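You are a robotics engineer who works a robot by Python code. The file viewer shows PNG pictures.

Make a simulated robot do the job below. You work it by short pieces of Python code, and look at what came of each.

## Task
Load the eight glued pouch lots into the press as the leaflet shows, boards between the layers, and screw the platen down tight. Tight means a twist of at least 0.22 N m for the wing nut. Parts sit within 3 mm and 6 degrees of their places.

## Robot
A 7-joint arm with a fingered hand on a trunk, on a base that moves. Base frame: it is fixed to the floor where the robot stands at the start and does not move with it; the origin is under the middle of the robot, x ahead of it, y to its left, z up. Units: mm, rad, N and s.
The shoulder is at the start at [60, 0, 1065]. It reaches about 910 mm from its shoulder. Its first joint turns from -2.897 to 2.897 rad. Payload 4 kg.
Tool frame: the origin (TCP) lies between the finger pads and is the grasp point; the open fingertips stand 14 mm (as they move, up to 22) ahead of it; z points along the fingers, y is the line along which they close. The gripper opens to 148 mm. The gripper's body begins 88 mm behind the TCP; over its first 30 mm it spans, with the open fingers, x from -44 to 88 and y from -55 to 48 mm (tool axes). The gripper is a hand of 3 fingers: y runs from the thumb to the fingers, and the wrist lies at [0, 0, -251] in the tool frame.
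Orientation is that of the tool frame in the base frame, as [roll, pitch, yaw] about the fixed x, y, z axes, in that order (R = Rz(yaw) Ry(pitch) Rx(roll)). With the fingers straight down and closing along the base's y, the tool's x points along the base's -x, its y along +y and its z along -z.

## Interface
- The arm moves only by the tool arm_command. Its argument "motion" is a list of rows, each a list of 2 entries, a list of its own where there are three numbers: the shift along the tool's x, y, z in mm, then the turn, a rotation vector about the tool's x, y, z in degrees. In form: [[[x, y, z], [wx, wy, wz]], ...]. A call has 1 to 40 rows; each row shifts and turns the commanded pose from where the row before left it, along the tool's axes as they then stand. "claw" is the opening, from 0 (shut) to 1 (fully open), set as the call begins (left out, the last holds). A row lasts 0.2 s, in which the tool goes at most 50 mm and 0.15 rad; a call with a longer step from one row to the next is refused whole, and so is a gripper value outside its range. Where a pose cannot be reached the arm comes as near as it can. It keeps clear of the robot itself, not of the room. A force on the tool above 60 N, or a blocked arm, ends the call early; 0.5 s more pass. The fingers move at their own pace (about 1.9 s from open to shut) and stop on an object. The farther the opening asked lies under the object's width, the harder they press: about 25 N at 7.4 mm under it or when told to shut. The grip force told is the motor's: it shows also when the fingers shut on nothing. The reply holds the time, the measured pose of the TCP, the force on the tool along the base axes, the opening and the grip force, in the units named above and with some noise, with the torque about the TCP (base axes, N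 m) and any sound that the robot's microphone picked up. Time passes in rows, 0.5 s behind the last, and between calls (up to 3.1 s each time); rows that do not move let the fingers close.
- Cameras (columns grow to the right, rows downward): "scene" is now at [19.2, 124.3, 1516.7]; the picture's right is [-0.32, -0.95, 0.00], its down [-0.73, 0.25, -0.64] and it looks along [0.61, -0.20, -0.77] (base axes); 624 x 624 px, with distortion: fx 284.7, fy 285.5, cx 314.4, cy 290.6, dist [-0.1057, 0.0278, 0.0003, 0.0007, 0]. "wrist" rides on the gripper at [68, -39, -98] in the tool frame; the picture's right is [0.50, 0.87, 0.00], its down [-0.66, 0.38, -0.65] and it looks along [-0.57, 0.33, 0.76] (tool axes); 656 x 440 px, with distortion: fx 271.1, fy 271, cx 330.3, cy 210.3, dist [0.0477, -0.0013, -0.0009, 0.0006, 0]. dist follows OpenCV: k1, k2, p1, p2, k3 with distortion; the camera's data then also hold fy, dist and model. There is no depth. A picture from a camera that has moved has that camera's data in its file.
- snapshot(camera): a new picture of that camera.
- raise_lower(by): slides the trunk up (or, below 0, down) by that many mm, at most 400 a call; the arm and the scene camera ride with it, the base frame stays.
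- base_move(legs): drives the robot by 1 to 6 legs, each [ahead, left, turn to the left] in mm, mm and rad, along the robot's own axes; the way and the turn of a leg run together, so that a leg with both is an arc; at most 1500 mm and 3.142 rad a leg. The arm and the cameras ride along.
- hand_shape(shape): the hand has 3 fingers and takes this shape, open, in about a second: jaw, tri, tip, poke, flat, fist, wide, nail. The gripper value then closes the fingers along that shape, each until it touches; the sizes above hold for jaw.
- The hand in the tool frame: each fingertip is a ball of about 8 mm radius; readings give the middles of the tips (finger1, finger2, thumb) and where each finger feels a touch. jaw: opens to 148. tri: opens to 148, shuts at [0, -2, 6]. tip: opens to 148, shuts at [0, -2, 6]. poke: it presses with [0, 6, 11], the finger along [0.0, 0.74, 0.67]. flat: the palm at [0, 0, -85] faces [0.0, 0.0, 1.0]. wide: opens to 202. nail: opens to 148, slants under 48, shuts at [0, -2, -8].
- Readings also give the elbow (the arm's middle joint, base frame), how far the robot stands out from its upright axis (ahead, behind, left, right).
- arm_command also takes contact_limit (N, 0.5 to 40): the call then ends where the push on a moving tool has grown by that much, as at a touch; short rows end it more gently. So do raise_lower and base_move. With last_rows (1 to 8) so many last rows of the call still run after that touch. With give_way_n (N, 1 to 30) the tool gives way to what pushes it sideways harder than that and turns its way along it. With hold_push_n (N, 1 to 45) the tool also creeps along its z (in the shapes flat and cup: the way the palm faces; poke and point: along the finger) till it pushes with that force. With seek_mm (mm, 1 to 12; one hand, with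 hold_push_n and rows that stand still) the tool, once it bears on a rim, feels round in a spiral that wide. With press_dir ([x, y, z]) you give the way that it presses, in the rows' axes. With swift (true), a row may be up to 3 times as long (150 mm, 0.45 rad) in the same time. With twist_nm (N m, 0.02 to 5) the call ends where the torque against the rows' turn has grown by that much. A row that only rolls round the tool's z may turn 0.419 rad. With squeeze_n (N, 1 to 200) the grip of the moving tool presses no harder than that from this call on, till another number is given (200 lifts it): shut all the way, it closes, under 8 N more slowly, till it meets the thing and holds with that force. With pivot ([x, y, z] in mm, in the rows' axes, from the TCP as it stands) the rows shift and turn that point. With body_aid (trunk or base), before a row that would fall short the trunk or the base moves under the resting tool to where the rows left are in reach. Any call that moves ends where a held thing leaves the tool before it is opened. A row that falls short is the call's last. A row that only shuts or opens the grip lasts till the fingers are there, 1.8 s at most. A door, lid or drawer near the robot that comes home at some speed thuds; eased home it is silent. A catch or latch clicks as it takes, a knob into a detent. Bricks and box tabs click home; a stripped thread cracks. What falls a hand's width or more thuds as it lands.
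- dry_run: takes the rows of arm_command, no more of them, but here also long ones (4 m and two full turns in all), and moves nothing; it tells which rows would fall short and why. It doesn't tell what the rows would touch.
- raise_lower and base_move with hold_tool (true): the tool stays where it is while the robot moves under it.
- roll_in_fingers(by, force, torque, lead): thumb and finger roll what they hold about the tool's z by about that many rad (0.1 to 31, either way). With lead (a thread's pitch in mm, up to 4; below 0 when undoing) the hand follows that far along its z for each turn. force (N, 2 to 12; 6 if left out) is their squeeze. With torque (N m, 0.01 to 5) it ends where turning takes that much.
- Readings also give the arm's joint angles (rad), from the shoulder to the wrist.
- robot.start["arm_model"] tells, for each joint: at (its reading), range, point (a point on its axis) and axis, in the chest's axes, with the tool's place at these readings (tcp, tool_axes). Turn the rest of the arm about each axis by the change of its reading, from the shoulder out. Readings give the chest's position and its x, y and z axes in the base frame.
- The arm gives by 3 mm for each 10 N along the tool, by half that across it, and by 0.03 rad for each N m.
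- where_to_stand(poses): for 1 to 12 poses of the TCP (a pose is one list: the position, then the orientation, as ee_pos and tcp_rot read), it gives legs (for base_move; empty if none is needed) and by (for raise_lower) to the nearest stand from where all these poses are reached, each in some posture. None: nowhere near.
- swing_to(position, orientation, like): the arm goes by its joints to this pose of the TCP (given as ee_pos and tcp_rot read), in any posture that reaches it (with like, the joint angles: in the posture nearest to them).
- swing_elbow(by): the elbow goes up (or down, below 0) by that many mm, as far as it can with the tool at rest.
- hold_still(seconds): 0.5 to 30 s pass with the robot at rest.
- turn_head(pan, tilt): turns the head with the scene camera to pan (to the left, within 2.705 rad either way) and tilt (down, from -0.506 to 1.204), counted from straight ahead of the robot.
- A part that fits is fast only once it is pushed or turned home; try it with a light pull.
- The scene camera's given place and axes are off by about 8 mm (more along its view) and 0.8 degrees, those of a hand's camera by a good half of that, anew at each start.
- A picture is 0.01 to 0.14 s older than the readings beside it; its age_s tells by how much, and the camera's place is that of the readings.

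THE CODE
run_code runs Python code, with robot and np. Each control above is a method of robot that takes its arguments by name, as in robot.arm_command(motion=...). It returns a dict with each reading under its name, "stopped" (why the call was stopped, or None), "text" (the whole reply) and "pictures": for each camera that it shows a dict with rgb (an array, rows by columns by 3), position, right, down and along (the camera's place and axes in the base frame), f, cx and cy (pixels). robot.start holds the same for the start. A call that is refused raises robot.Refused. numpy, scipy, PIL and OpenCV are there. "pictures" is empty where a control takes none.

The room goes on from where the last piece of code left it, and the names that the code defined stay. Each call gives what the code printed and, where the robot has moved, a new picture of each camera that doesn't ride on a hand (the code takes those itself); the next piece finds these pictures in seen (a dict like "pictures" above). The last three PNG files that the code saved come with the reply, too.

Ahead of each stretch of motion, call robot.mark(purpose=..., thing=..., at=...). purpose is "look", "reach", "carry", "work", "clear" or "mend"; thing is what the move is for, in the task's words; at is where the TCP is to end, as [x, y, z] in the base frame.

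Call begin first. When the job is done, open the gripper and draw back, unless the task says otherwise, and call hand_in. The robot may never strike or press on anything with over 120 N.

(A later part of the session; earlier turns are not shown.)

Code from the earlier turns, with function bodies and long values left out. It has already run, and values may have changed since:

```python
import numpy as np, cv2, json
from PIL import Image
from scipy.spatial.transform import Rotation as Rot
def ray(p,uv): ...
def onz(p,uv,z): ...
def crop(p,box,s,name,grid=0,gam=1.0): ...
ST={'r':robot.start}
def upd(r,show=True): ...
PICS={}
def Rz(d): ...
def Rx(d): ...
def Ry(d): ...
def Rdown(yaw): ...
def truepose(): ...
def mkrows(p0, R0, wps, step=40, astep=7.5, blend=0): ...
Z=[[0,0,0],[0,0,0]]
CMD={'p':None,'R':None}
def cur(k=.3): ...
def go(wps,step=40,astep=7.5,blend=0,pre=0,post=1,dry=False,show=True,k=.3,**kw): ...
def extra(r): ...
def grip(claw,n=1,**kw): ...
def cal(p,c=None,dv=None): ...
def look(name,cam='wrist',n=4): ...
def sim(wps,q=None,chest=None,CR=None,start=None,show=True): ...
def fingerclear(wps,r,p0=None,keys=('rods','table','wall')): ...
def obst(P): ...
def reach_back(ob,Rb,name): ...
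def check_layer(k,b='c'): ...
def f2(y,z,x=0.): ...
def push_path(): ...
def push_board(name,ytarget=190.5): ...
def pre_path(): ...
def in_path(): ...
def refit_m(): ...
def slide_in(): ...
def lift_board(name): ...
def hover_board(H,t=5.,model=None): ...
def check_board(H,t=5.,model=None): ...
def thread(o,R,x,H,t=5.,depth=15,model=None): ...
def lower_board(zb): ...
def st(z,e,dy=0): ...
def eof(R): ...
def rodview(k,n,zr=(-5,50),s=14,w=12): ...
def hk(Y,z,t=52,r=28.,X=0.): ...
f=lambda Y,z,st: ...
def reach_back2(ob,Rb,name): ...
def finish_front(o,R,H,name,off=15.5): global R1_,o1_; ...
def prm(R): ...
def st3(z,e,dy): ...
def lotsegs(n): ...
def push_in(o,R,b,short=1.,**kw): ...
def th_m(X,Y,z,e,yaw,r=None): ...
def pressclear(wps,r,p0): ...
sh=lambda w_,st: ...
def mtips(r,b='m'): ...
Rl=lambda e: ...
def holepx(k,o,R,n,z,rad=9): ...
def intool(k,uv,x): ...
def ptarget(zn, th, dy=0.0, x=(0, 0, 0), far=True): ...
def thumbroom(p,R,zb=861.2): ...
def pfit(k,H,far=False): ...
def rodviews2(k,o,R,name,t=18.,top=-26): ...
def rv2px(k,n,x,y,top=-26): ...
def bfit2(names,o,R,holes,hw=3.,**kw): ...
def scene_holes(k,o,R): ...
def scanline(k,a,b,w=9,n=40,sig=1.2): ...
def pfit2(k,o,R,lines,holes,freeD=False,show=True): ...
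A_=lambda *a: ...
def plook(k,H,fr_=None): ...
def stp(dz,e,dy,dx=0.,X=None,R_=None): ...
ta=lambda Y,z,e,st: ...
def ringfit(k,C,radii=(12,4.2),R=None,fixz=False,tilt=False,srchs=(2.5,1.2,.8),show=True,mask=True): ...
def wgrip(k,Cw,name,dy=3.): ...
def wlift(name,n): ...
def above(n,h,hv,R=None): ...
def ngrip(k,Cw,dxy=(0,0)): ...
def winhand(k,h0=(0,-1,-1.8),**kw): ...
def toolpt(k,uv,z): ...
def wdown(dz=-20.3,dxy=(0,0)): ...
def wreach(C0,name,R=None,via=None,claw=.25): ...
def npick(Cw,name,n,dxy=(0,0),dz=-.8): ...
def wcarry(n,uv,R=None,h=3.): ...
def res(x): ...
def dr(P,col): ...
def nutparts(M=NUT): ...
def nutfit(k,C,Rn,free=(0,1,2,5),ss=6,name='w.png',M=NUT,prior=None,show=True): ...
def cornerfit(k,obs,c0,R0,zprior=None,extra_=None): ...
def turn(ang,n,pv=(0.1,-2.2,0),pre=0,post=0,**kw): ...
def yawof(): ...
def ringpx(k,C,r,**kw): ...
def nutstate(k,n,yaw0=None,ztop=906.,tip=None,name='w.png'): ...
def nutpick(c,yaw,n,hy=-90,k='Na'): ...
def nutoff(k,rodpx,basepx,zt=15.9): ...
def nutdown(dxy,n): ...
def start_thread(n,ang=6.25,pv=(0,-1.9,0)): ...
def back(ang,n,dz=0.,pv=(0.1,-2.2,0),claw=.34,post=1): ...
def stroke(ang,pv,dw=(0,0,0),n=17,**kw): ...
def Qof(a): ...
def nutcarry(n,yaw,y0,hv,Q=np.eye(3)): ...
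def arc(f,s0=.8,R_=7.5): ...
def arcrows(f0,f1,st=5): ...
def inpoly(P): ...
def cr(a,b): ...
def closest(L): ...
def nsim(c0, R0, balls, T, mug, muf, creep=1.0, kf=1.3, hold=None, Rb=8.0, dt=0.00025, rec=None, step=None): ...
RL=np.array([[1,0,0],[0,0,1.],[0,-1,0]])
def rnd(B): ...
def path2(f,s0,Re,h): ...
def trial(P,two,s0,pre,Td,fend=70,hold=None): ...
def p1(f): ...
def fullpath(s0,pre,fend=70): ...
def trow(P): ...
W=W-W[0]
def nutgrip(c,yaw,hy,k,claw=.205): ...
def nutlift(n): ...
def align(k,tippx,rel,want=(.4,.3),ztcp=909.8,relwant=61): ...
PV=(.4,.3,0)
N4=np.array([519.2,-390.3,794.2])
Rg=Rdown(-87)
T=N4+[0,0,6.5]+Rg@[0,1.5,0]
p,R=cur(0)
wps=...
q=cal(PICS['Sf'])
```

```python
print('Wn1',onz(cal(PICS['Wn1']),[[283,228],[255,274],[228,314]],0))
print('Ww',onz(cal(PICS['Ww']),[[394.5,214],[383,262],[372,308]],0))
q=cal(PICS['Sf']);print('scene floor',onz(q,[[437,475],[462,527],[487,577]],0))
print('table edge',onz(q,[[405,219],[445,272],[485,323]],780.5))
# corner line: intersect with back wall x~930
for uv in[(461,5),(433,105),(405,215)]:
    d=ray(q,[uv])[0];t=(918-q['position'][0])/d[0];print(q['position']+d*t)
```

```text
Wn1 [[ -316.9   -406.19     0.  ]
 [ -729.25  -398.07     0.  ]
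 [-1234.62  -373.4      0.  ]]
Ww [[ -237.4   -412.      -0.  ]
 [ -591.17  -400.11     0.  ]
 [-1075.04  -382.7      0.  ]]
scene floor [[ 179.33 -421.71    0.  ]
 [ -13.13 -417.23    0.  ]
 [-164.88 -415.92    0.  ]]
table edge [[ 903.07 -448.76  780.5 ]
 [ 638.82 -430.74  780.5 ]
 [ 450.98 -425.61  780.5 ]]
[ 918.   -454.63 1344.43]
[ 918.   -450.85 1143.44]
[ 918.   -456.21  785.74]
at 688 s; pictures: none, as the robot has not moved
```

```python
_obst0=obst
def obst(P):
    o=_obst0(P);o['rwall']=P[:,1]+436+.033*(P[:,0]-534);return o
Rg=Rx(-11)@Rdown(-87);print(Rg@[0,0,-251])
Pa=np.array([519.3,-380,827.])
wps=[(p+[0,0,14],None,14),(p+[-5,-5,31],None,18),(np.array([580,-190,935.]),Rdown(235)),(np.array([526,-330,895.]),Rx(-9)@Rdown(265)),(Pa+[0,12,32],Rg),(Pa,None,20)]
sim(wps);print(fingerclear(wps[2:],23,keys=('rwall',),p0=(wps[1][0],R)))
robot.mark(purpose='clear',thing='wing nut',at=(p+[-5,-5,31]).tolist())
grip(.3,n=1);look('Nr3',n=8)
r=go(wps[:2],k=0,post=0,show=False)
robot.mark(purpose='reach',thing='wing nut',at=[519.3,-393,802.])
r=go(wps[2:],step=36,astep=8.2,blend=1,post=2,claw=.205)
look('Na',n=8);c,Rn=nutfit('Na',[519.5,-392,794.2],Rz(3),free=(0,1,5),name=None);crop(PICS['Na'],(280,110,480,260),5,'w.png',10,gam=.7)
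crop(PICS['Nr3'],(275,135,365,230),10,'w2.png',5,gam=.6)
```

```text
[  0.    47.89 246.39]
[663. -27. 924.] clear 21 ledge err 0.0 q [-2.25 -0.19 -2.21  1.78 -0.16  1.25  2.87] elbow [ 346.  -47. 1242.]
[658. -32. 941.] clear 23 ledge err 0.2 q [-2.22 -0.16 -2.21  1.75 -0.13  1.3   2.83] elbow [ 337.  -40. 1245.]
[ 580. -190.  935.] clear 31 ledge err 0.3 q [-1.85 -0.04 -2.38  1.86 -0.03  1.25  1.66] elbow [ 304.  -30. 1251.]
[ 526. -330.  895.] clear 79 rwall err 0.3 q [-1.69 -0.16 -2.48  1.87 -0.25  1.04  0.98] elbow [ 301.  -78. 1244.]
[ 519. -368.  859.] clear 45 rwall err 0.3 q [-1.68 -0.27 -2.5   1.88 -0.36  0.93  0.87] elbow [ 303. -113. 1233.]
[ 519. -380.  827.] clear 33 rwall err 0.2 q [-1.7  -0.34 -2.53  1.89 -0.42  0.86  0.91] elbow [ 308. -135. 1223.]
[(193, 'rwall'), (74, 'rwall'), (36, 'rwall'), (24, 'rwall')]
pos [665.7 -26.6 908.8] rpy [3.14, 0.002, -1.218] F [0.8, -0.3, -0.5] T [0.0, 0.0, -0.03] w 44.5 g 0.0 stop None
  tips [[26.6, 14.7, 6.2], [-25.6, 14.8, 6.3], [0.1, -30.0, 5.8]]
  > mean force: [-0.12, 0.56, 0.37]
  > joints allow a turn about the tool's z of: [0.175, -6.283]
  > joints allow a turn about the tool's z of: [0.175, -6.283]
pos [ 516.8 -381.7  828.9] rpy [2.951, 0.011, 0.048] F [-0.4, -0.7, -0.9] T [0.0, 0.03, -0.01] w 30.3 g 0.1 stop None
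  true [ 515.26 -381.23  828.05] err [-4.04 -1.23  1.05] [ 0.13  0.03 -0.22] rows 16
  > mean force: [-0.18, -0.38, -0.23]
  > joints allow a turn about the tool's z of: [2.094, -4.538]
Na nut [ 516.72 -390.44  794.2 ] yaw -0.3 axis [0. 0. 1.] in tool [ 1.38  2.73 34.98] axis t [-0.01  0.19 -0.98]
at 695 s; pictures: scene, w.png, w2.png
```

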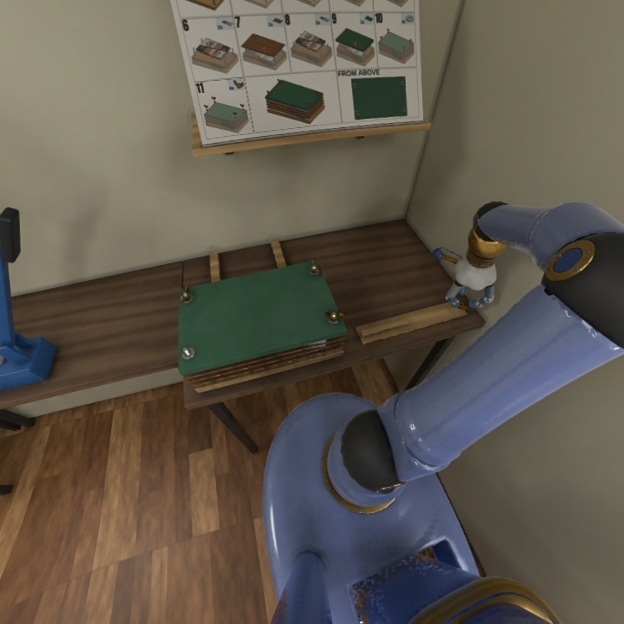

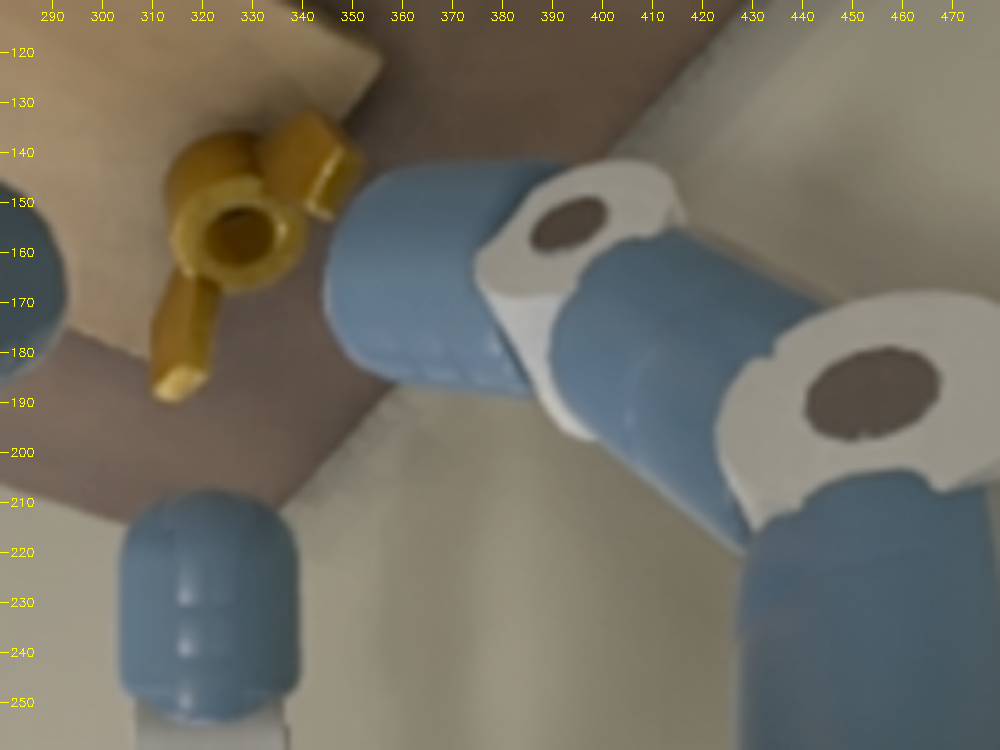

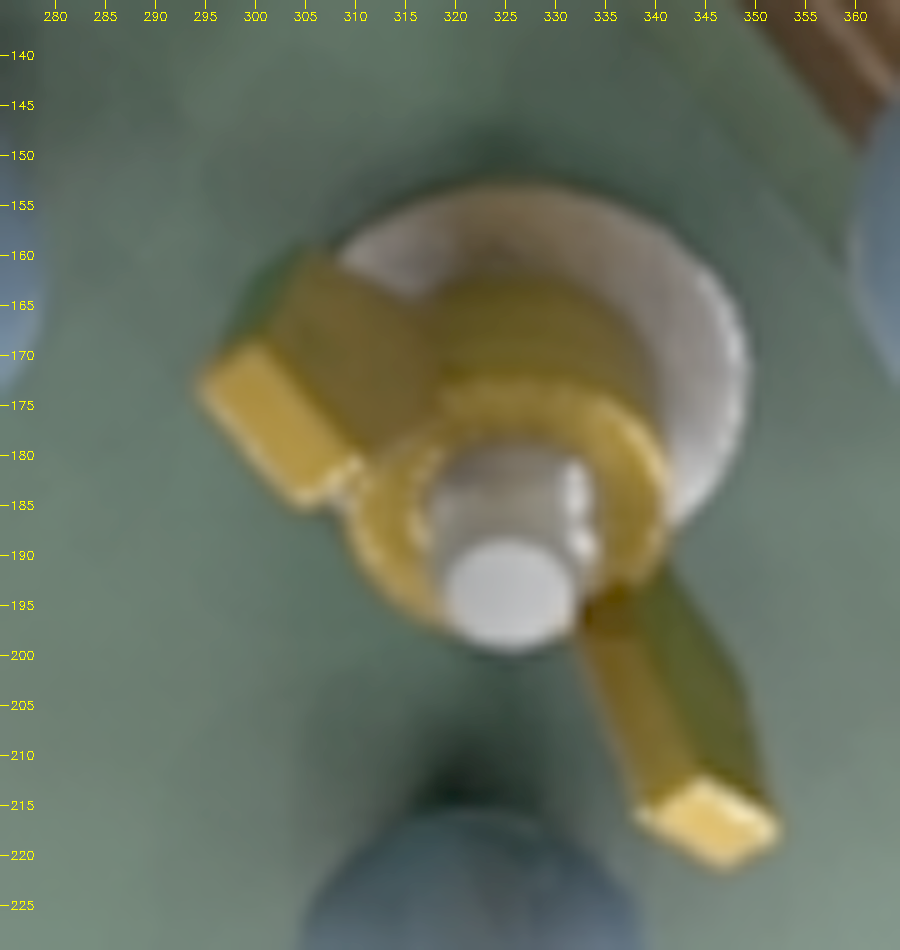

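```python
q=cal(PICS['Na']);print('strip end',onz(q,[[356,122],[346,133.5]],784.3),'wall',onz(q,[[426,111],[402,139],[358,187],[335,211]],780.5))
c=onz(q,[[327.9,156.8]],794.0)[0];print(c,PICS['Na']['tcp'])
```

```text
strip end [[ 538.74 -397.48  784.3 ]
 [ 530.17 -396.52  784.3 ]] wall [[ 562.39 -432.93  780.5 ]
 [ 541.9  -433.15  780.5 ]
 [ 497.2  -431.63  780.5 ]
 [ 469.21 -429.93  780.5 ]]
[ 516.87 -390.56  794.  ] [ 515.26 -381.23  828.05]
at 695 s; pictures: none, as the robot has not moved
```

```python
Rg=Rx(-11)@Rdown(-90);p,R=cur(0);T=np.array([c[0],c[1]-.3,805.8]);d=T-PICS['Na']['tcp']+[0,0,-.4];print(d)
r=go([(p+[d[0]*.8,d[1]*.85,-4],Rg,9),(p+[d[0],d[1],-12],None,9),(p+d,None,4)],k=0,post=0,contact_limit=2.5)
look('Npre',n=6);crop(PICS['Npre'],(265,135,375,235),8,'w.png',10,gam=.7);print(r['fingertips'])
p_,R_=PICS['Npre']['tcp'],PICS['Npre']['R'];cc,_=nutfit('Npre',c,Rz(0),free=(0,1,5),name=None);print(cc-p_)
```

```text
[  1.62  -9.63 -22.65]
pos [ 520.7 -392.   805. ] rpy [2.951, 0.005, -0.006] F [-0.1, -1.2, 0.5] T [-0.01, 0.01, 0.02] w 30.3 g 0.0 stop None
  true [ 520.84 -391.27  805.5 ] err [-0.08 -1.64  1.16] [ 0.    0.36 -0.3 ] rows 6
  > joints allow a turn about the tool's z of: [1.92, -4.538]
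[[20.7, 12.2, 7.2], [-20.2, 11.0, 6.2], [0.5, -23.3, 5.5]]
Npre nut [ 518.6  -391.58  794.  ] yaw -0.9 axis [0. 0. 1.] in tool [-2.16 -1.88 11.37] axis t [-0.01  0.19 -0.98]
[ -2.24  -0.31 -11.5 ]
at 697 s; pictures: scene, w.png
```

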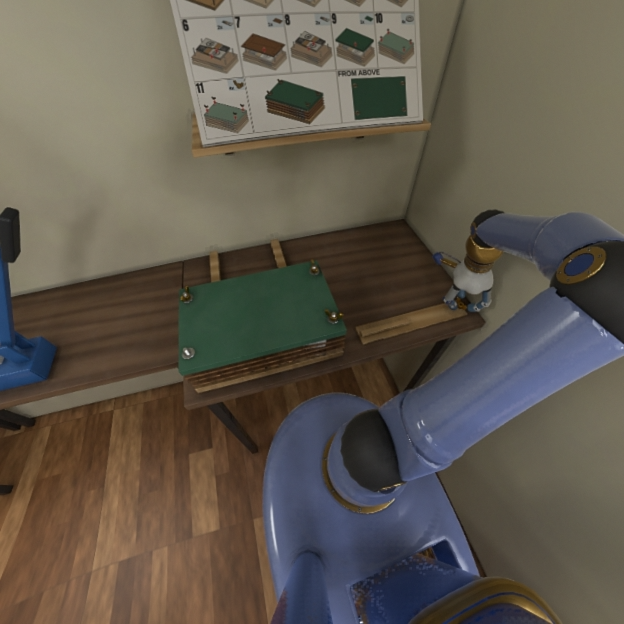

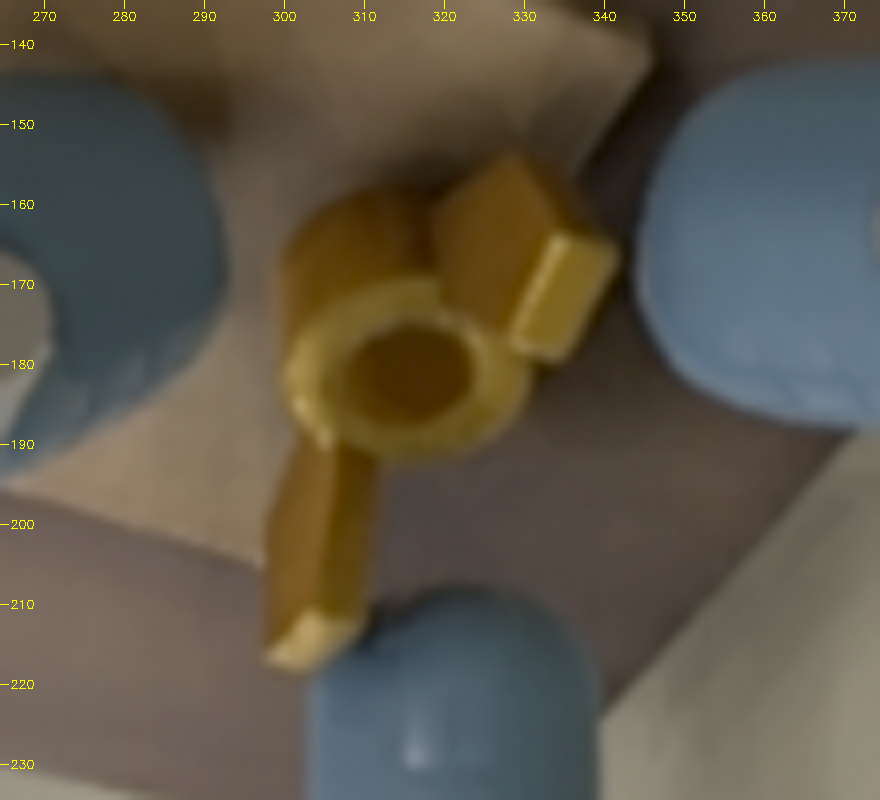

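```python
p,R=cur(0);Rl=Rdown(-90)
robot.mark(purpose='carry',thing='wing nut',at=(p+[-1,36,-4]).tolist())
r=go([(p+[-1.9,0,-.4],None),(p+[-1.5,9,-.6],None,4.5),(p+[-.7,36,-3.8],Rl,5.5)],k=0,post=1,claw=.137,squeeze_n=8);print(r['fingertips'])
look('Npre',n=6);crop(PICS['Npre'],(265,135,375,235),8,'w.png',10,gam=.7)
```

```text
pos [ 519.2 -355.5  802.1] rpy [3.139, -0.003, -0.006] F [-0.3, 0.9, 0.6] T [0.01, 0.04, 0.01] w 19.0 g 0.1 stop None
  true [ 519.47 -354.19  802.69] err [-0.75 -0.56  2.14] [-0.25 -0.24 -0.2 ] rows 10
  > joints allow a turn about the tool's z of: [2.094, -4.538]
[[15.9, 9.0, 5.9], [-16.0, 9.5, 5.8], [0.2, -18.9, 6.3]]
at 699 s; pictures: scene, w.png
```

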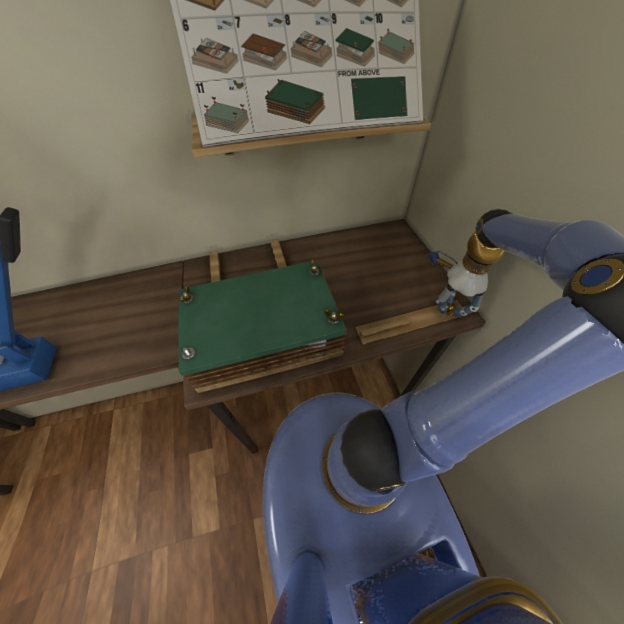

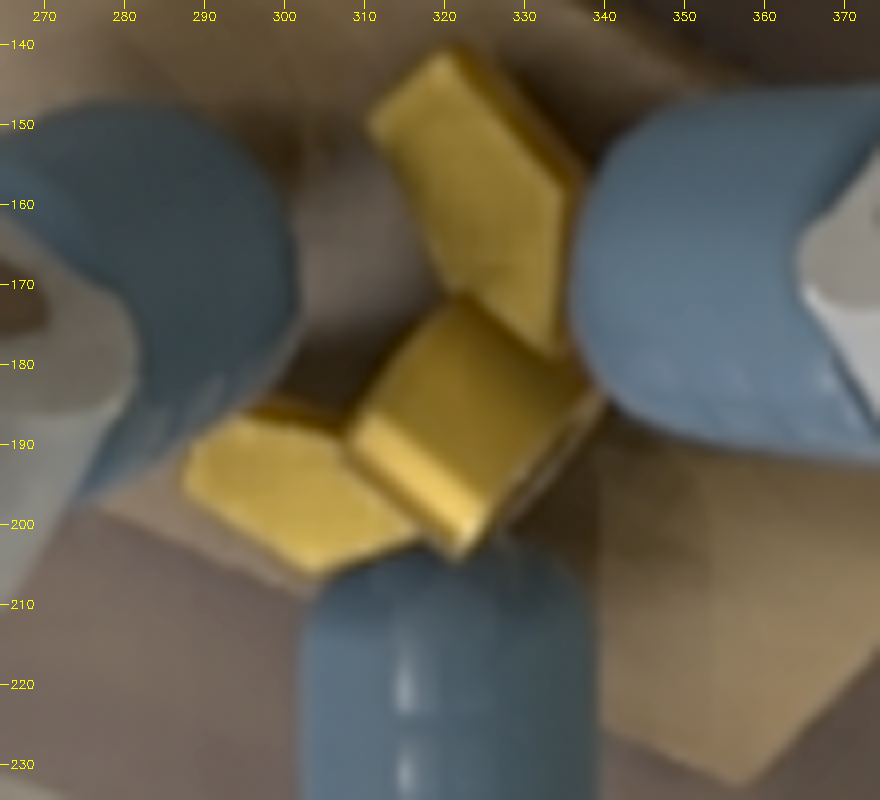

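```python
q=cal(PICS['Npre']);c0=onz(q,[[317,178]],792)[0];w1,w2=onz(q,[[316,145],[288,194]],792);print(c0,w1,w2)
def lyingR(c0,w1,w2):
    xw=(w1-w2);xw[2]=0;xw/=np.linalg.norm(xw);zw=np.cross([0,0,1.],xw)
    if zw@((w1+w2)/2-c0)<0: zw=-zw
    return np.array([xw,np.cross(zw,xw),zw]).T
c8,R8=nutfit('Npre',c0,lyingR(c0,w1,w2),free=(0,1,3,4,5));print(R8)
```

```text
[ 520.26 -351.37  792.  ] [ 536.08 -342.64  792.  ] [ 503.9  -342.71  792.  ]
Npre nut [ 519.31 -350.5   792.  ] yaw -7.4 axis [ 0.14  0.95 -0.28] in tool [-0.22 -3.74 10.67] axis t [ 0.14 -0.95  0.28]
[[ 0.99  0.04  0.15]
 [-0.13 -0.29  0.95]
 [ 0.08 -0.96 -0.28]]
at 699 s; pictures: w.png
```

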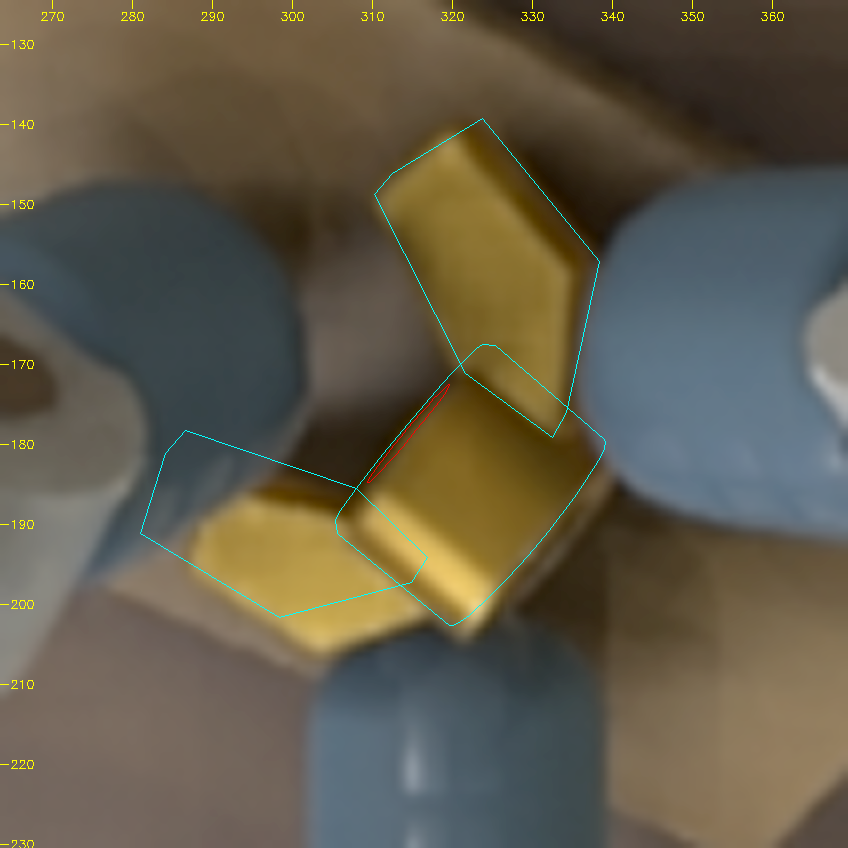

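```python
p,R=cur(0)
robot.mark(purpose='mend',thing='wing nut',at=(p+[1.7,50,0]).tolist())
r=go([(p+[1.7,50,-.5],None,8.5)],k=0,post=1)
look('Nf8',n=6);crop(PICS['Nf8'],(265,125,375,235),8,'w.png',10,gam=.7);print(r['fingertips'])
```

```text
pos [ 518.8 -306.2  802.4] rpy [3.138, 0.003, -0.004] F [0.1, 0.0, -0.2] T [-0.01, 0.02, 0.01] w 19.0 g 0.0 stop None
  true [ 519.91 -304.84  801.91] err [-2.   -1.21  1.87] [-0.2   0.23 -0.42] rows 7
  > joints allow a turn about the tool's z of: [2.094, -4.712]
[[15.9, 9.0, 5.9], [-16.0, 9.5, 5.8], [0.2, -18.9, 6.3]]
at 701 s; pictures: scene, w.png
```

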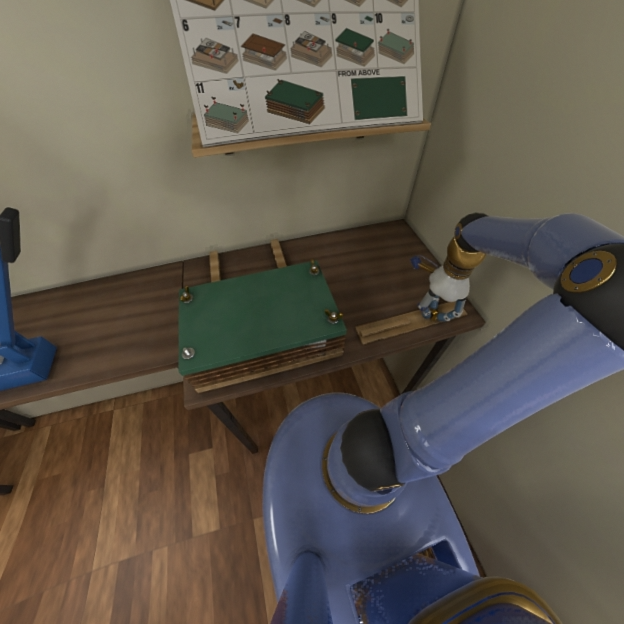

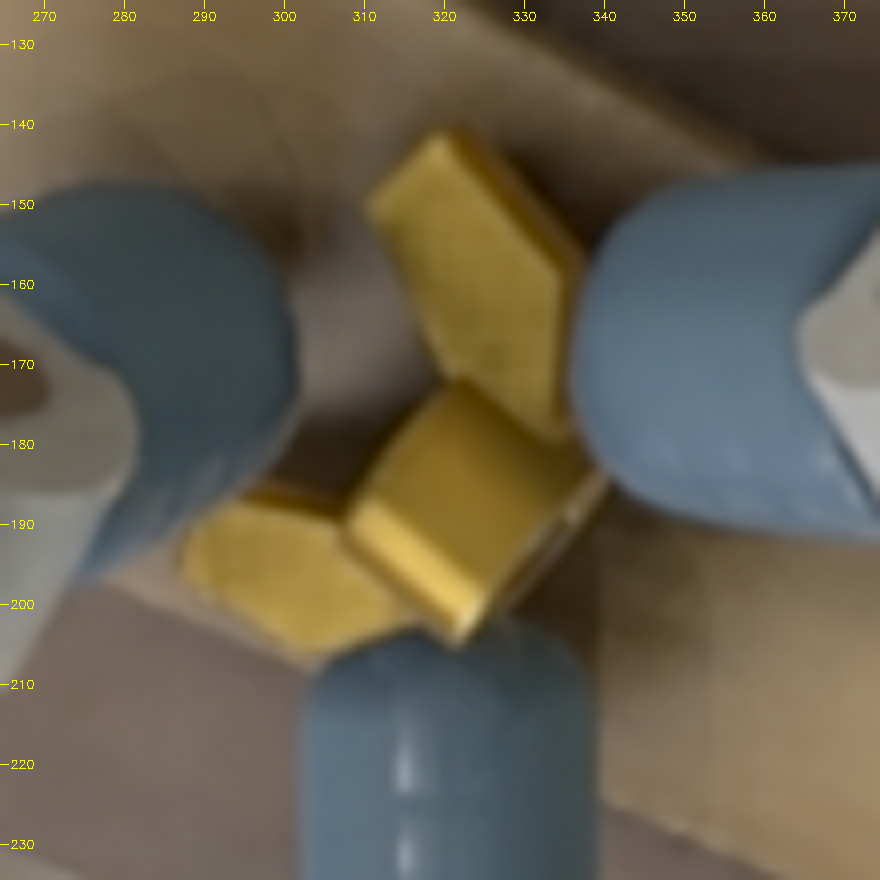

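```python
p,R=cur(0);pt=truepose()[0];Tq=np.array([519.8,-279,823.])+(p-pt)
robot.mark(purpose='mend',thing='wing nut',at=[519.8,-280,817.])
wps=[(p+[0,0,8],None,8),(p+[0,3,24],None,16),(Tq+[0,-10,4],Rdown(0)),(Tq,Rdown(88))];sim(wps)
r=go(wps,astep=8.4,k=0,pre=1,post=2,claw=.25)
look('Nf5',n=8);crop(PICS['Nf5'],(240,90,360,210),8,'w2.png',10,gam=.7)
R0=Rx(-29)@np.array([[1,0,0],[0,0,1.],[0,-1,0]]);c5,R5=nutfit('Nf5',[519.8,-302,791.5],R0,free=(0,1,3,4,5));print(R5,r['fingertips'])
```

```text
[ 522. -304.  808.] clear 88 rwall err 0.1 q [-1.37 -0.47 -2.04  1.99 -0.52  0.99  1.16] elbow [ 266. -170. 1210.]
[ 522. -301.  824.] clear 89 rwall err 0.2 q [-1.34 -0.44 -2.    1.98 -0.48  1.02  1.14] elbow [ 264. -160. 1215.]
[ 522. -288.  825.] clear 91 rwall err 0.1 q [-1.19 -0.72 -1.64  2.01 -0.79  1.2  -0.13] elbow [ 217. -220. 1169.]
[ 522. -278.  821.] clear 97 rwall err 0.0 q [-1.2  -1.04 -1.43  2.04 -1.03  1.45 -1.43] elbow [ 197. -279. 1094.]
pos [ 522.5 -279.3  823.3] rpy [3.14, -0.002, 3.106] F [0.0, 0.0, -0.5] T [-0.03, 0.04, 0.02] w 34.8 g 0.0 stop None
  true [ 520.75 -280.2   823.08] err [-1.05 -2.4   1.95] [ 0.07  0.05 -0.18] rows 28
  > mean force: [-0.02, -0.26, 0.29]
  > joints allow a turn about the tool's z of: [5.236, -1.745]
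Nf5 nut [ 521.36 -303.49  791.5 ] yaw -1.0 axis [ 0.03  0.87 -0.48] in tool [ -1.52 -23.29  31.55] axis t [0.   0.87 0.48]
[[ 1.    0.02  0.03]
 [-0.02 -0.48  0.87]
 [ 0.03 -0.87 -0.48]] [[22.6, 13.0, 6.6], [-23.1, 13.2, 6.0], [-0.1, -26.3, 6.4]]
at 707 s; pictures: scene, w2.png, w.png
```

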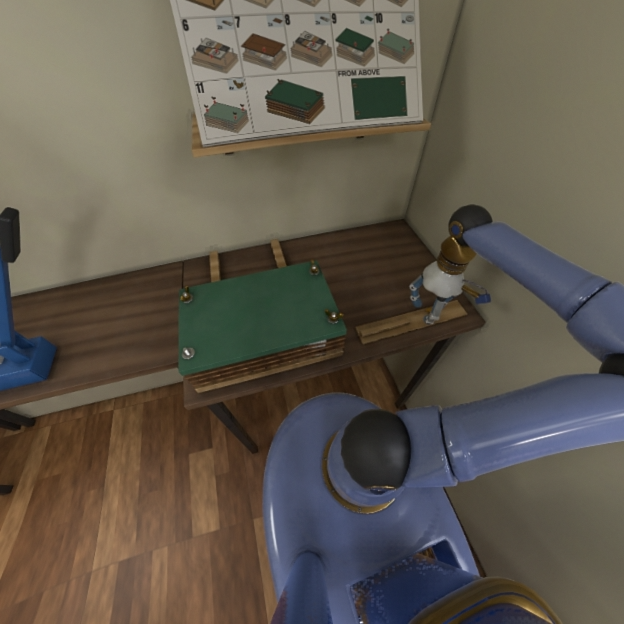

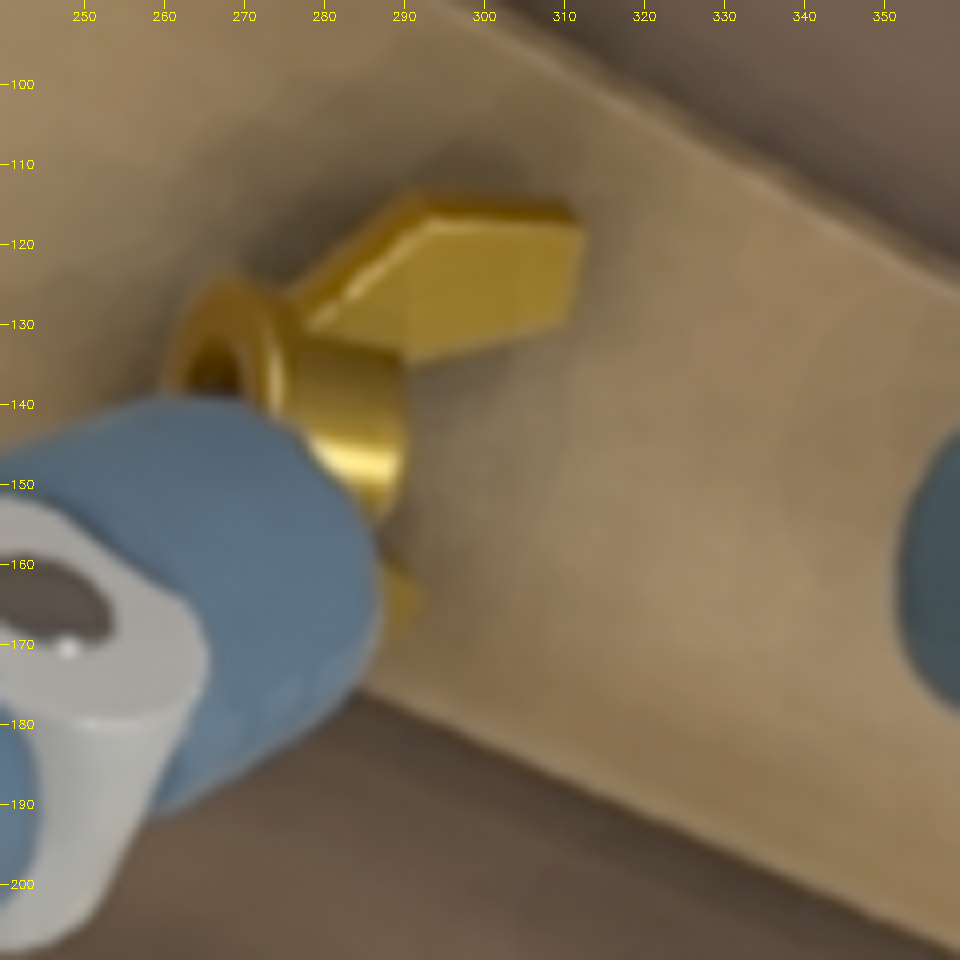

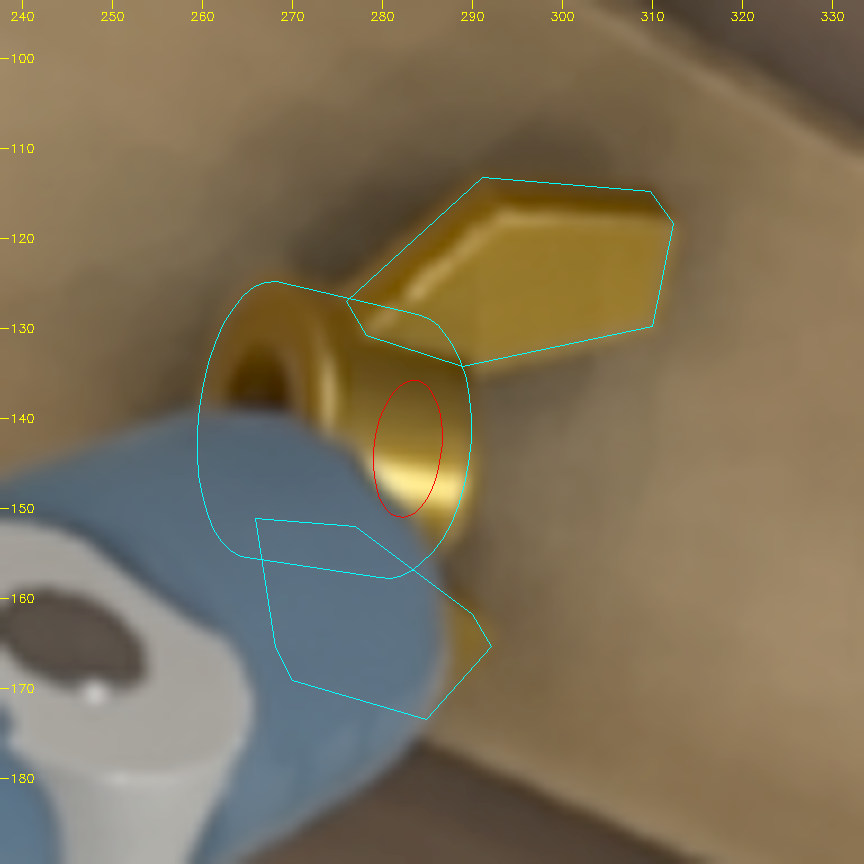

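```python
P=[[0,0,0],[-2.3,-1.9,3.5],[-2.3,-1.9,5.3],[-2.3,-1.9,6.8],[-2.3,-4.9,7.3],[-2.3,-7.8,8.3],[-2.3,-10.5,9.8]]
r=upd(robot.arm_command(motion=trow(P)+[Z]*2));extra(r);print(r['fingertips']);CMD['p']=None
look('Nf6',n=8);Rflat=Rot.from_rotvec(R5[:,0]*np.radians(28)).as_matrix()@R5
c6,R6=nutfit('Nf6',np.r_[(c5-[0,3.7,0])[:2],792.],Rflat,free=(0,1,3,4,5));print(R6,PICS['Nf6']['tcp'])
```

```text
pos [ 523.4 -290.1  813.4] rpy [3.141, -0.002, 3.101] F [-0.4, 0.0, 0.4] T [0.0, -0.01, -0.06] w 35.7 g 0.0 stop None
  > mean force: [0.4, 0.05, 0.67]
  > touch: [-, -, [1.0, -25.9, 13.7]]
  > joints allow a turn about the tool's z of: [5.236, -1.571]
[[22.6, 13.0, 6.6], [-23.1, 13.2, 6.0], [-0.2, -25.0, 6.1]]
Nf6 nut [ 519.18 -306.58  792.  ] yaw -2.6 axis [0.04 1.   0.01] in tool [  3.25 -16.05  22.24] axis t [-0.    1.   -0.01]
[[ 0.96  0.28  0.04]
 [-0.04 -0.    1.  ]
 [ 0.28 -0.96  0.01]] [ 523.1  -290.69  814.24]
at 709 s; pictures: scene, w.png
```

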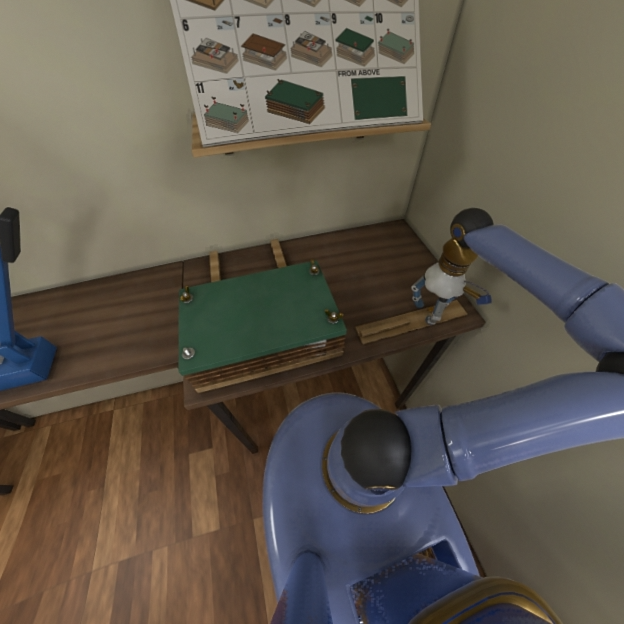

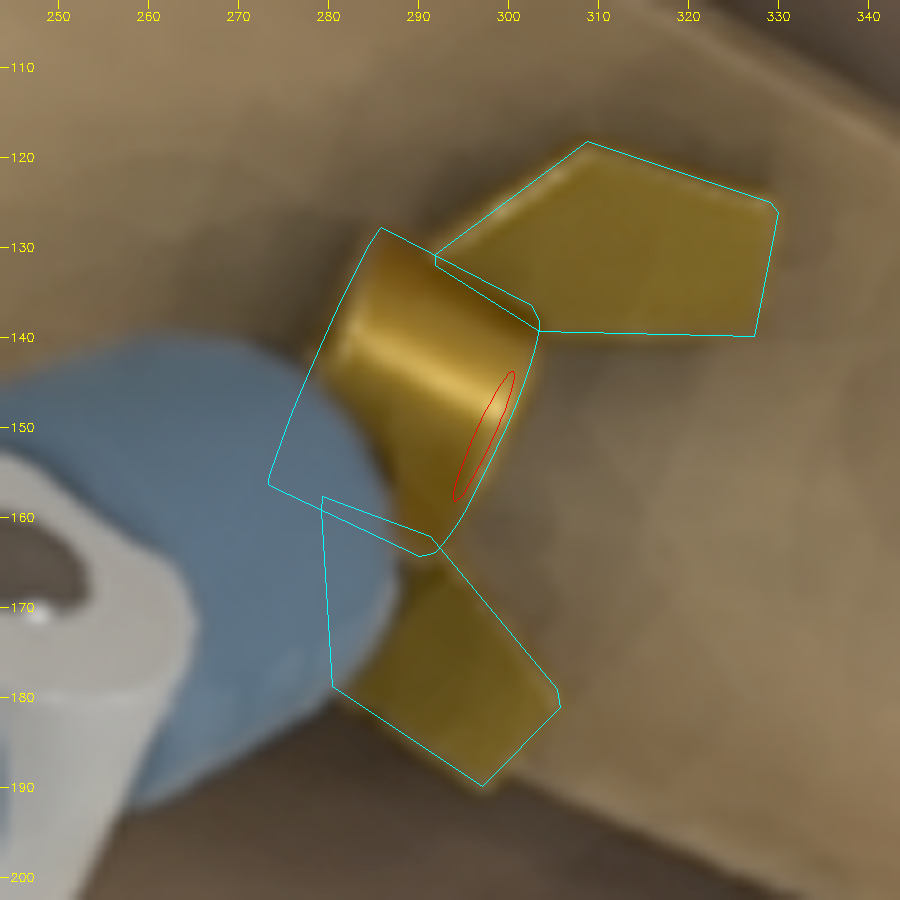

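```python
P=[[0,0,0],[.4,.1,-3],[2.9,.6,-3],[3.0,.6,-1.6],[3.0,.6,-.2]]
r=upd(robot.arm_command(motion=trow(P)+[Z]*2));extra(r);print(r['fingertips']);CMD['p']=None
look('Nf6',n=8);c6,R6=nutfit('Nf6',c6,R6,free=(0,1,3,4,5));print(R6,PICS['Nf6']['tcp'])
```

```text
pos [ 519.  -289.9  813. ] rpy [-3.14, -0.002, 3.101] F [-0.3, -0.5, 2.5] T [-0.07, 0.01, -0.02] w 35.5 g 0.0 stop None
  > mean force: [0.25, -0.57, 2.55]
  > touch: [-, -, [0.8, -25.3, 13.8]]
  > joints allow a turn about the tool's z of: [5.236, -1.571]
[[22.6, 13.0, 6.6], [-23.1, 13.2, 6.0], [-0.2, -25.0, 6.1]]
Nf6 nut [ 519.76 -305.13  792.  ] yaw -2.7 axis [0.04 1.   0.03] in tool [ -0.6  -16.29  22.4 ] axis t [ 0.    1.   -0.03]
[[ 0.96  0.27  0.04]
 [-0.05  0.02  1.  ]
 [ 0.27 -0.96  0.03]] [ 519.77 -288.82  814.38]
at 710 s; pictures: scene, w.png
```

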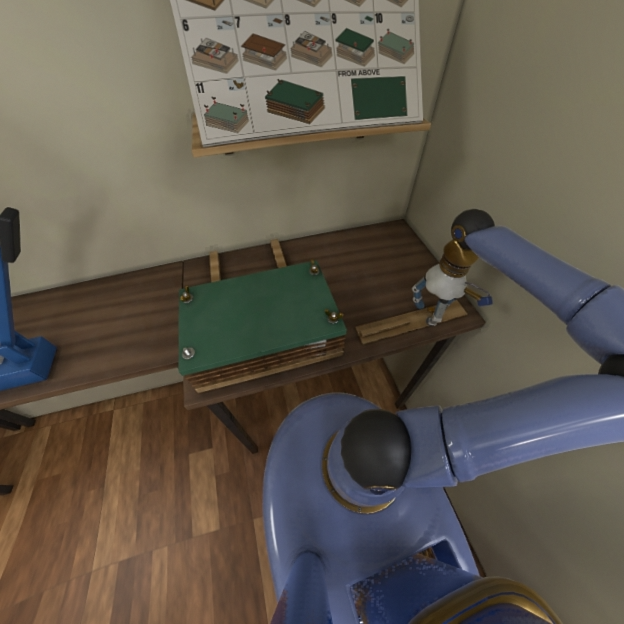

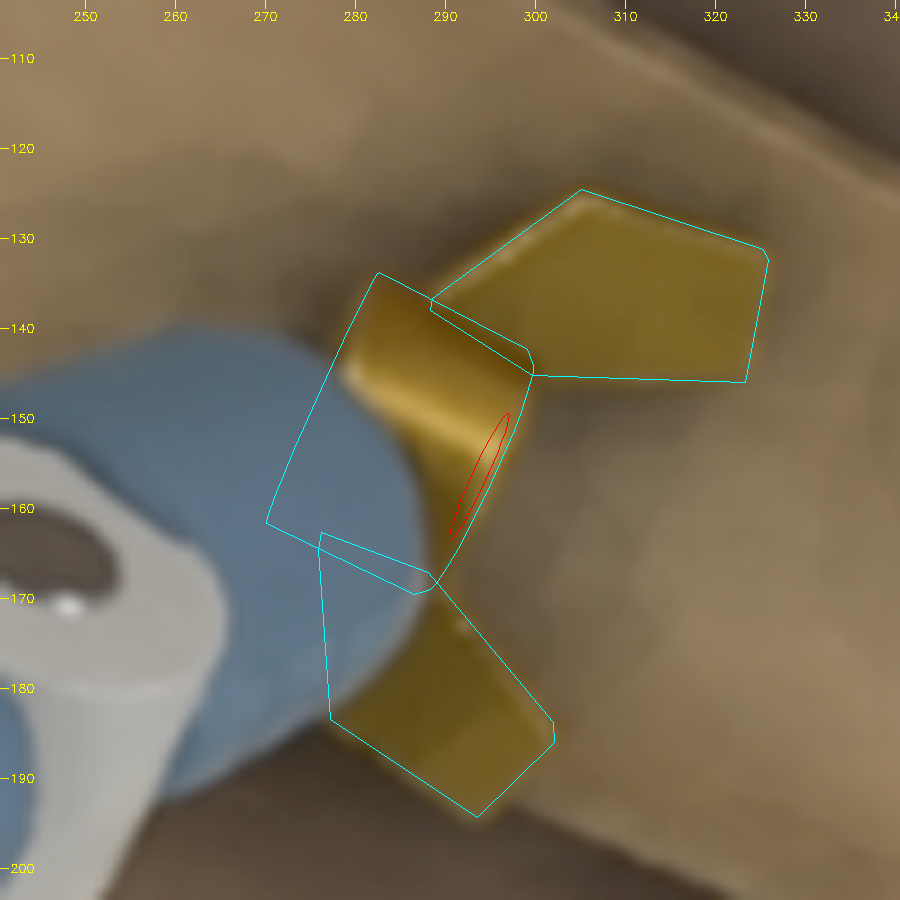

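```python
P=[[0,0,0]]+[[0,w[1],w[2]+.5] for w in W[1:]];P.append([0,P[-1][1]-8,P[-1][2]-4]);P.append([0,P[-1][1]-1,P[-1][2]-9])
r=upd(robot.arm_command(motion=trow(P)+[Z]));extra(r);CMD['p']=None
look('Nf7',n=8);crop(PICS['Nf7'],(265,110,385,220),8,'w.png',10,gam=.7)
```

```text
pos [ 517.9 -317.4  819.9] rpy [3.139, -0.002, 3.101] F [0.5, 1.9, -0.6] T [0.01, -0.01, 0.03] w 37.1 g 0.0 stop None
  > joints allow a turn about the tool's z of: [5.236, -1.571]
at 711 s; pictures: scene, w.png
```

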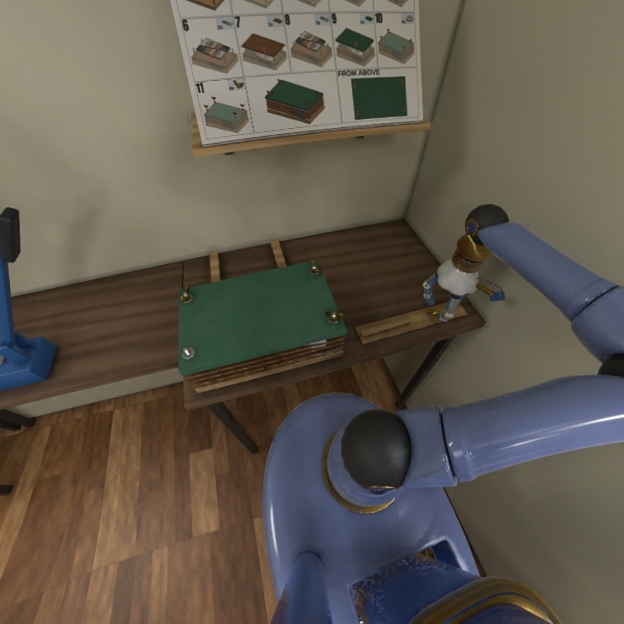

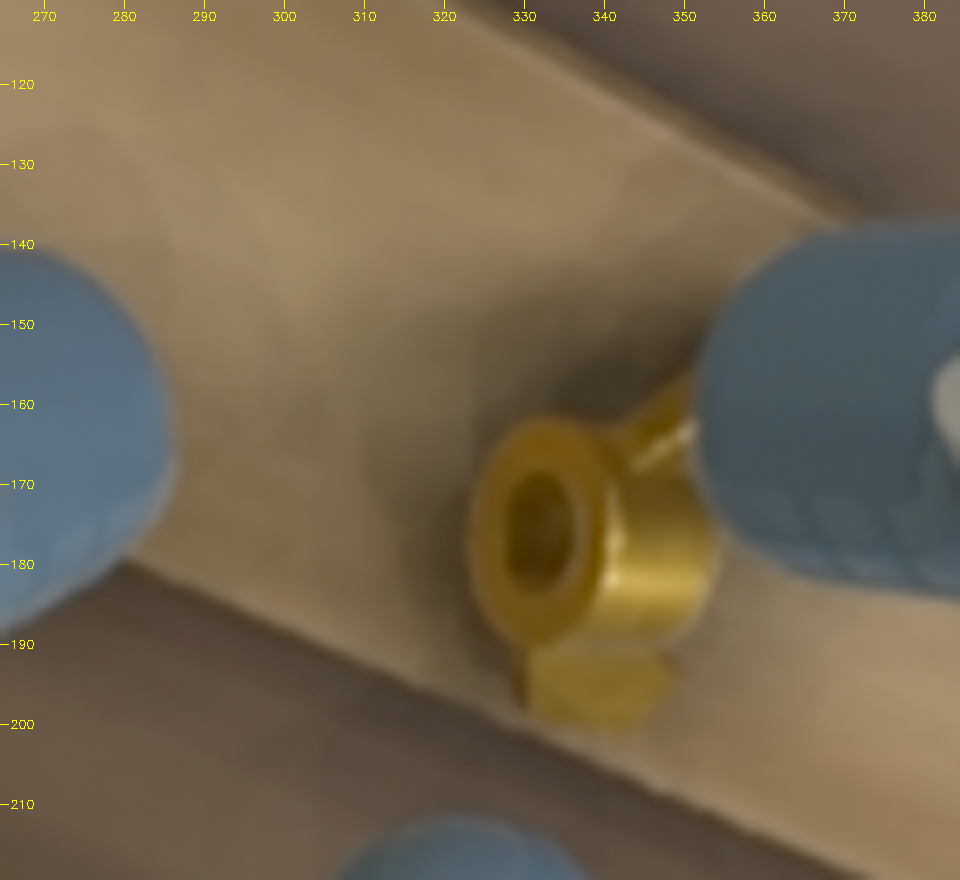

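```python
q=cal(PICS['Nf7']);c0=onz(q,[[345,180]],791.5)[0]
R0=Rz(-5)@Rx(-29)@RL;c5,R5=nutfit('Nf7',c0,R0,free=(0,1,3,4,5));print(R5)
def trial2(P,s0,pre0,pre1,Td,fend,kf=2.,Rb=8.,lag=None):
    B=len(P['mg']);h=15.4+Rb;n=int(round(Td/.2));F_=np.linspace(0,fend,n+1)
    W=np.array([path2(f,s0,8,23.4)+[0,0,Rb-8-(pre0+(pre1-pre0)*min(1,f/45))] for f in F_]);W=np.r_[W,[W[-1]+[0,-8,4]],[W[-1]+[0,-9,13]]];ts=.55+.2*np.arange(len(W))
    def balls(t):
        a=np.array([np.interp(t,ts,W[:,i]) for i in range(3)])+[0,0,(pre0+.3)*max(0,1-t/.08)];return (a+P['e']*[1,1,min(1,t/.08)])[:,None]
    R0=np.array([Ry(a)@RL for a in P['roll']])
    c_,R_,o,dz,Fm=nsim(np.array([0,0,7.7]),R0,balls,ts[-1]+.35,P['mg'],P['mf'],P['cp'],kf=kf,Rb=Rb,rec=.05)
    ok=R_[:,2,2]>.95;print('s0',s0,'pre',pre0,pre1,'T',Td,'fend',fend,'ok %.2f'%ok.mean(),'Fmax %.1f'%Fm.max(),'slide %.0f'%np.linalg.norm(c_[:,:2]-[0,-10],axis=1).max(),flush=True)
    return ok,c_,R_,o
rng=np.random.default_rng(1);P2=dict(mg=rng.uniform(.25,.8,64),mf=rng.uniform(.3,1.1,64),cp=np.exp(rng.uniform(np.log(1),np.log(15),64)),e=np.c_[rng.uniform(-1.2,1.2,64),rng.uniform(-1.2,1.2,64),rng.uniform(-.6,.6,64)],roll=rng.uniform(-16,16,64))
ok,c_,R_,o=trial2(P2,.6,1.3,1.7,.6,70)
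for i in np.where(~ok)[0]: print('mg %.2f mf %.2f cp %.1f'%(P2['mg'][i],P2['mf'][i],P2['cp'][i]),P2['e'][i].round(1),'max',o[:,i].max().round(),'end',o[-1,i].round(),c_[i].round(1))
```

```text
Nf7 nut [ 519.48 -301.97  791.5 ] yaw 0.3 axis [-0.03  0.9  -0.43] in tool [-1.85 15.98 28.33] axis t [0.06 0.9  0.43]
[[ 1.   -0.05 -0.03]
 [ 0.   -0.43  0.9 ]
 [-0.06 -0.9  -0.43]]
s0 0.6 pre 1.3 1.7 T 0.6 fend 70 ok 0.97 Fmax 3.3 slide 19
mg 0.27 mf 0.64 cp 12.0 [-0.3 -1.1 -0.5] max 39.0 end -29.0 [1.4 9.  6.7]
mg 0.27 mf 0.82 cp 4.1 [-1.1 -1.  -0.1] max 44.0 end -29.0 [-3.   7.8  6.7]
at 711 s; pictures: w.png
```

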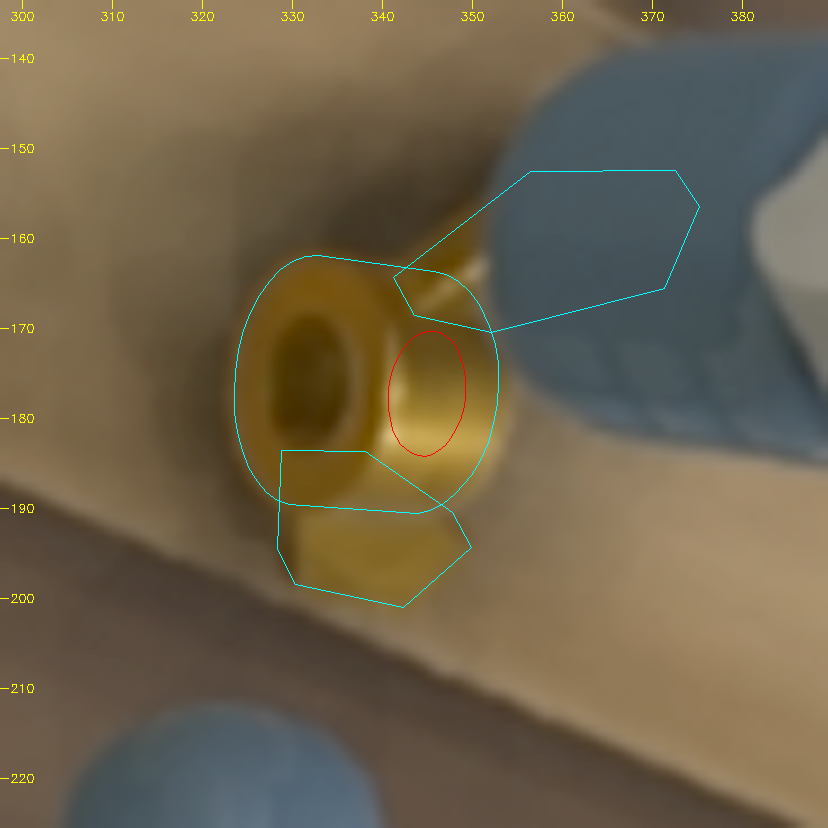

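```python
import inspect, time
look('Nf8',n=8)
Image.fromarray(cv2.resize(PICS['Nf8']['rgb'].astype(np.uint8),None,fx=1.6,fy=1.6,interpolation=cv2.INTER_CUBIC)).save('a.png')
crop(PICS['Nf8'],(320,150,420,250),9,'b.png',10,gam=.7)
s=robot.snapshot(camera='scene');Image.fromarray(cv2.resize(s['pictures']['scene']['rgb'],None,fx=1.6,fy=1.6,interpolation=cv2.INTER_CUBIC)).save('c.png')
print(s['text'][:1500])
```

```text
taken
at 711 s; pictures: a.png, b.png, c.png
```

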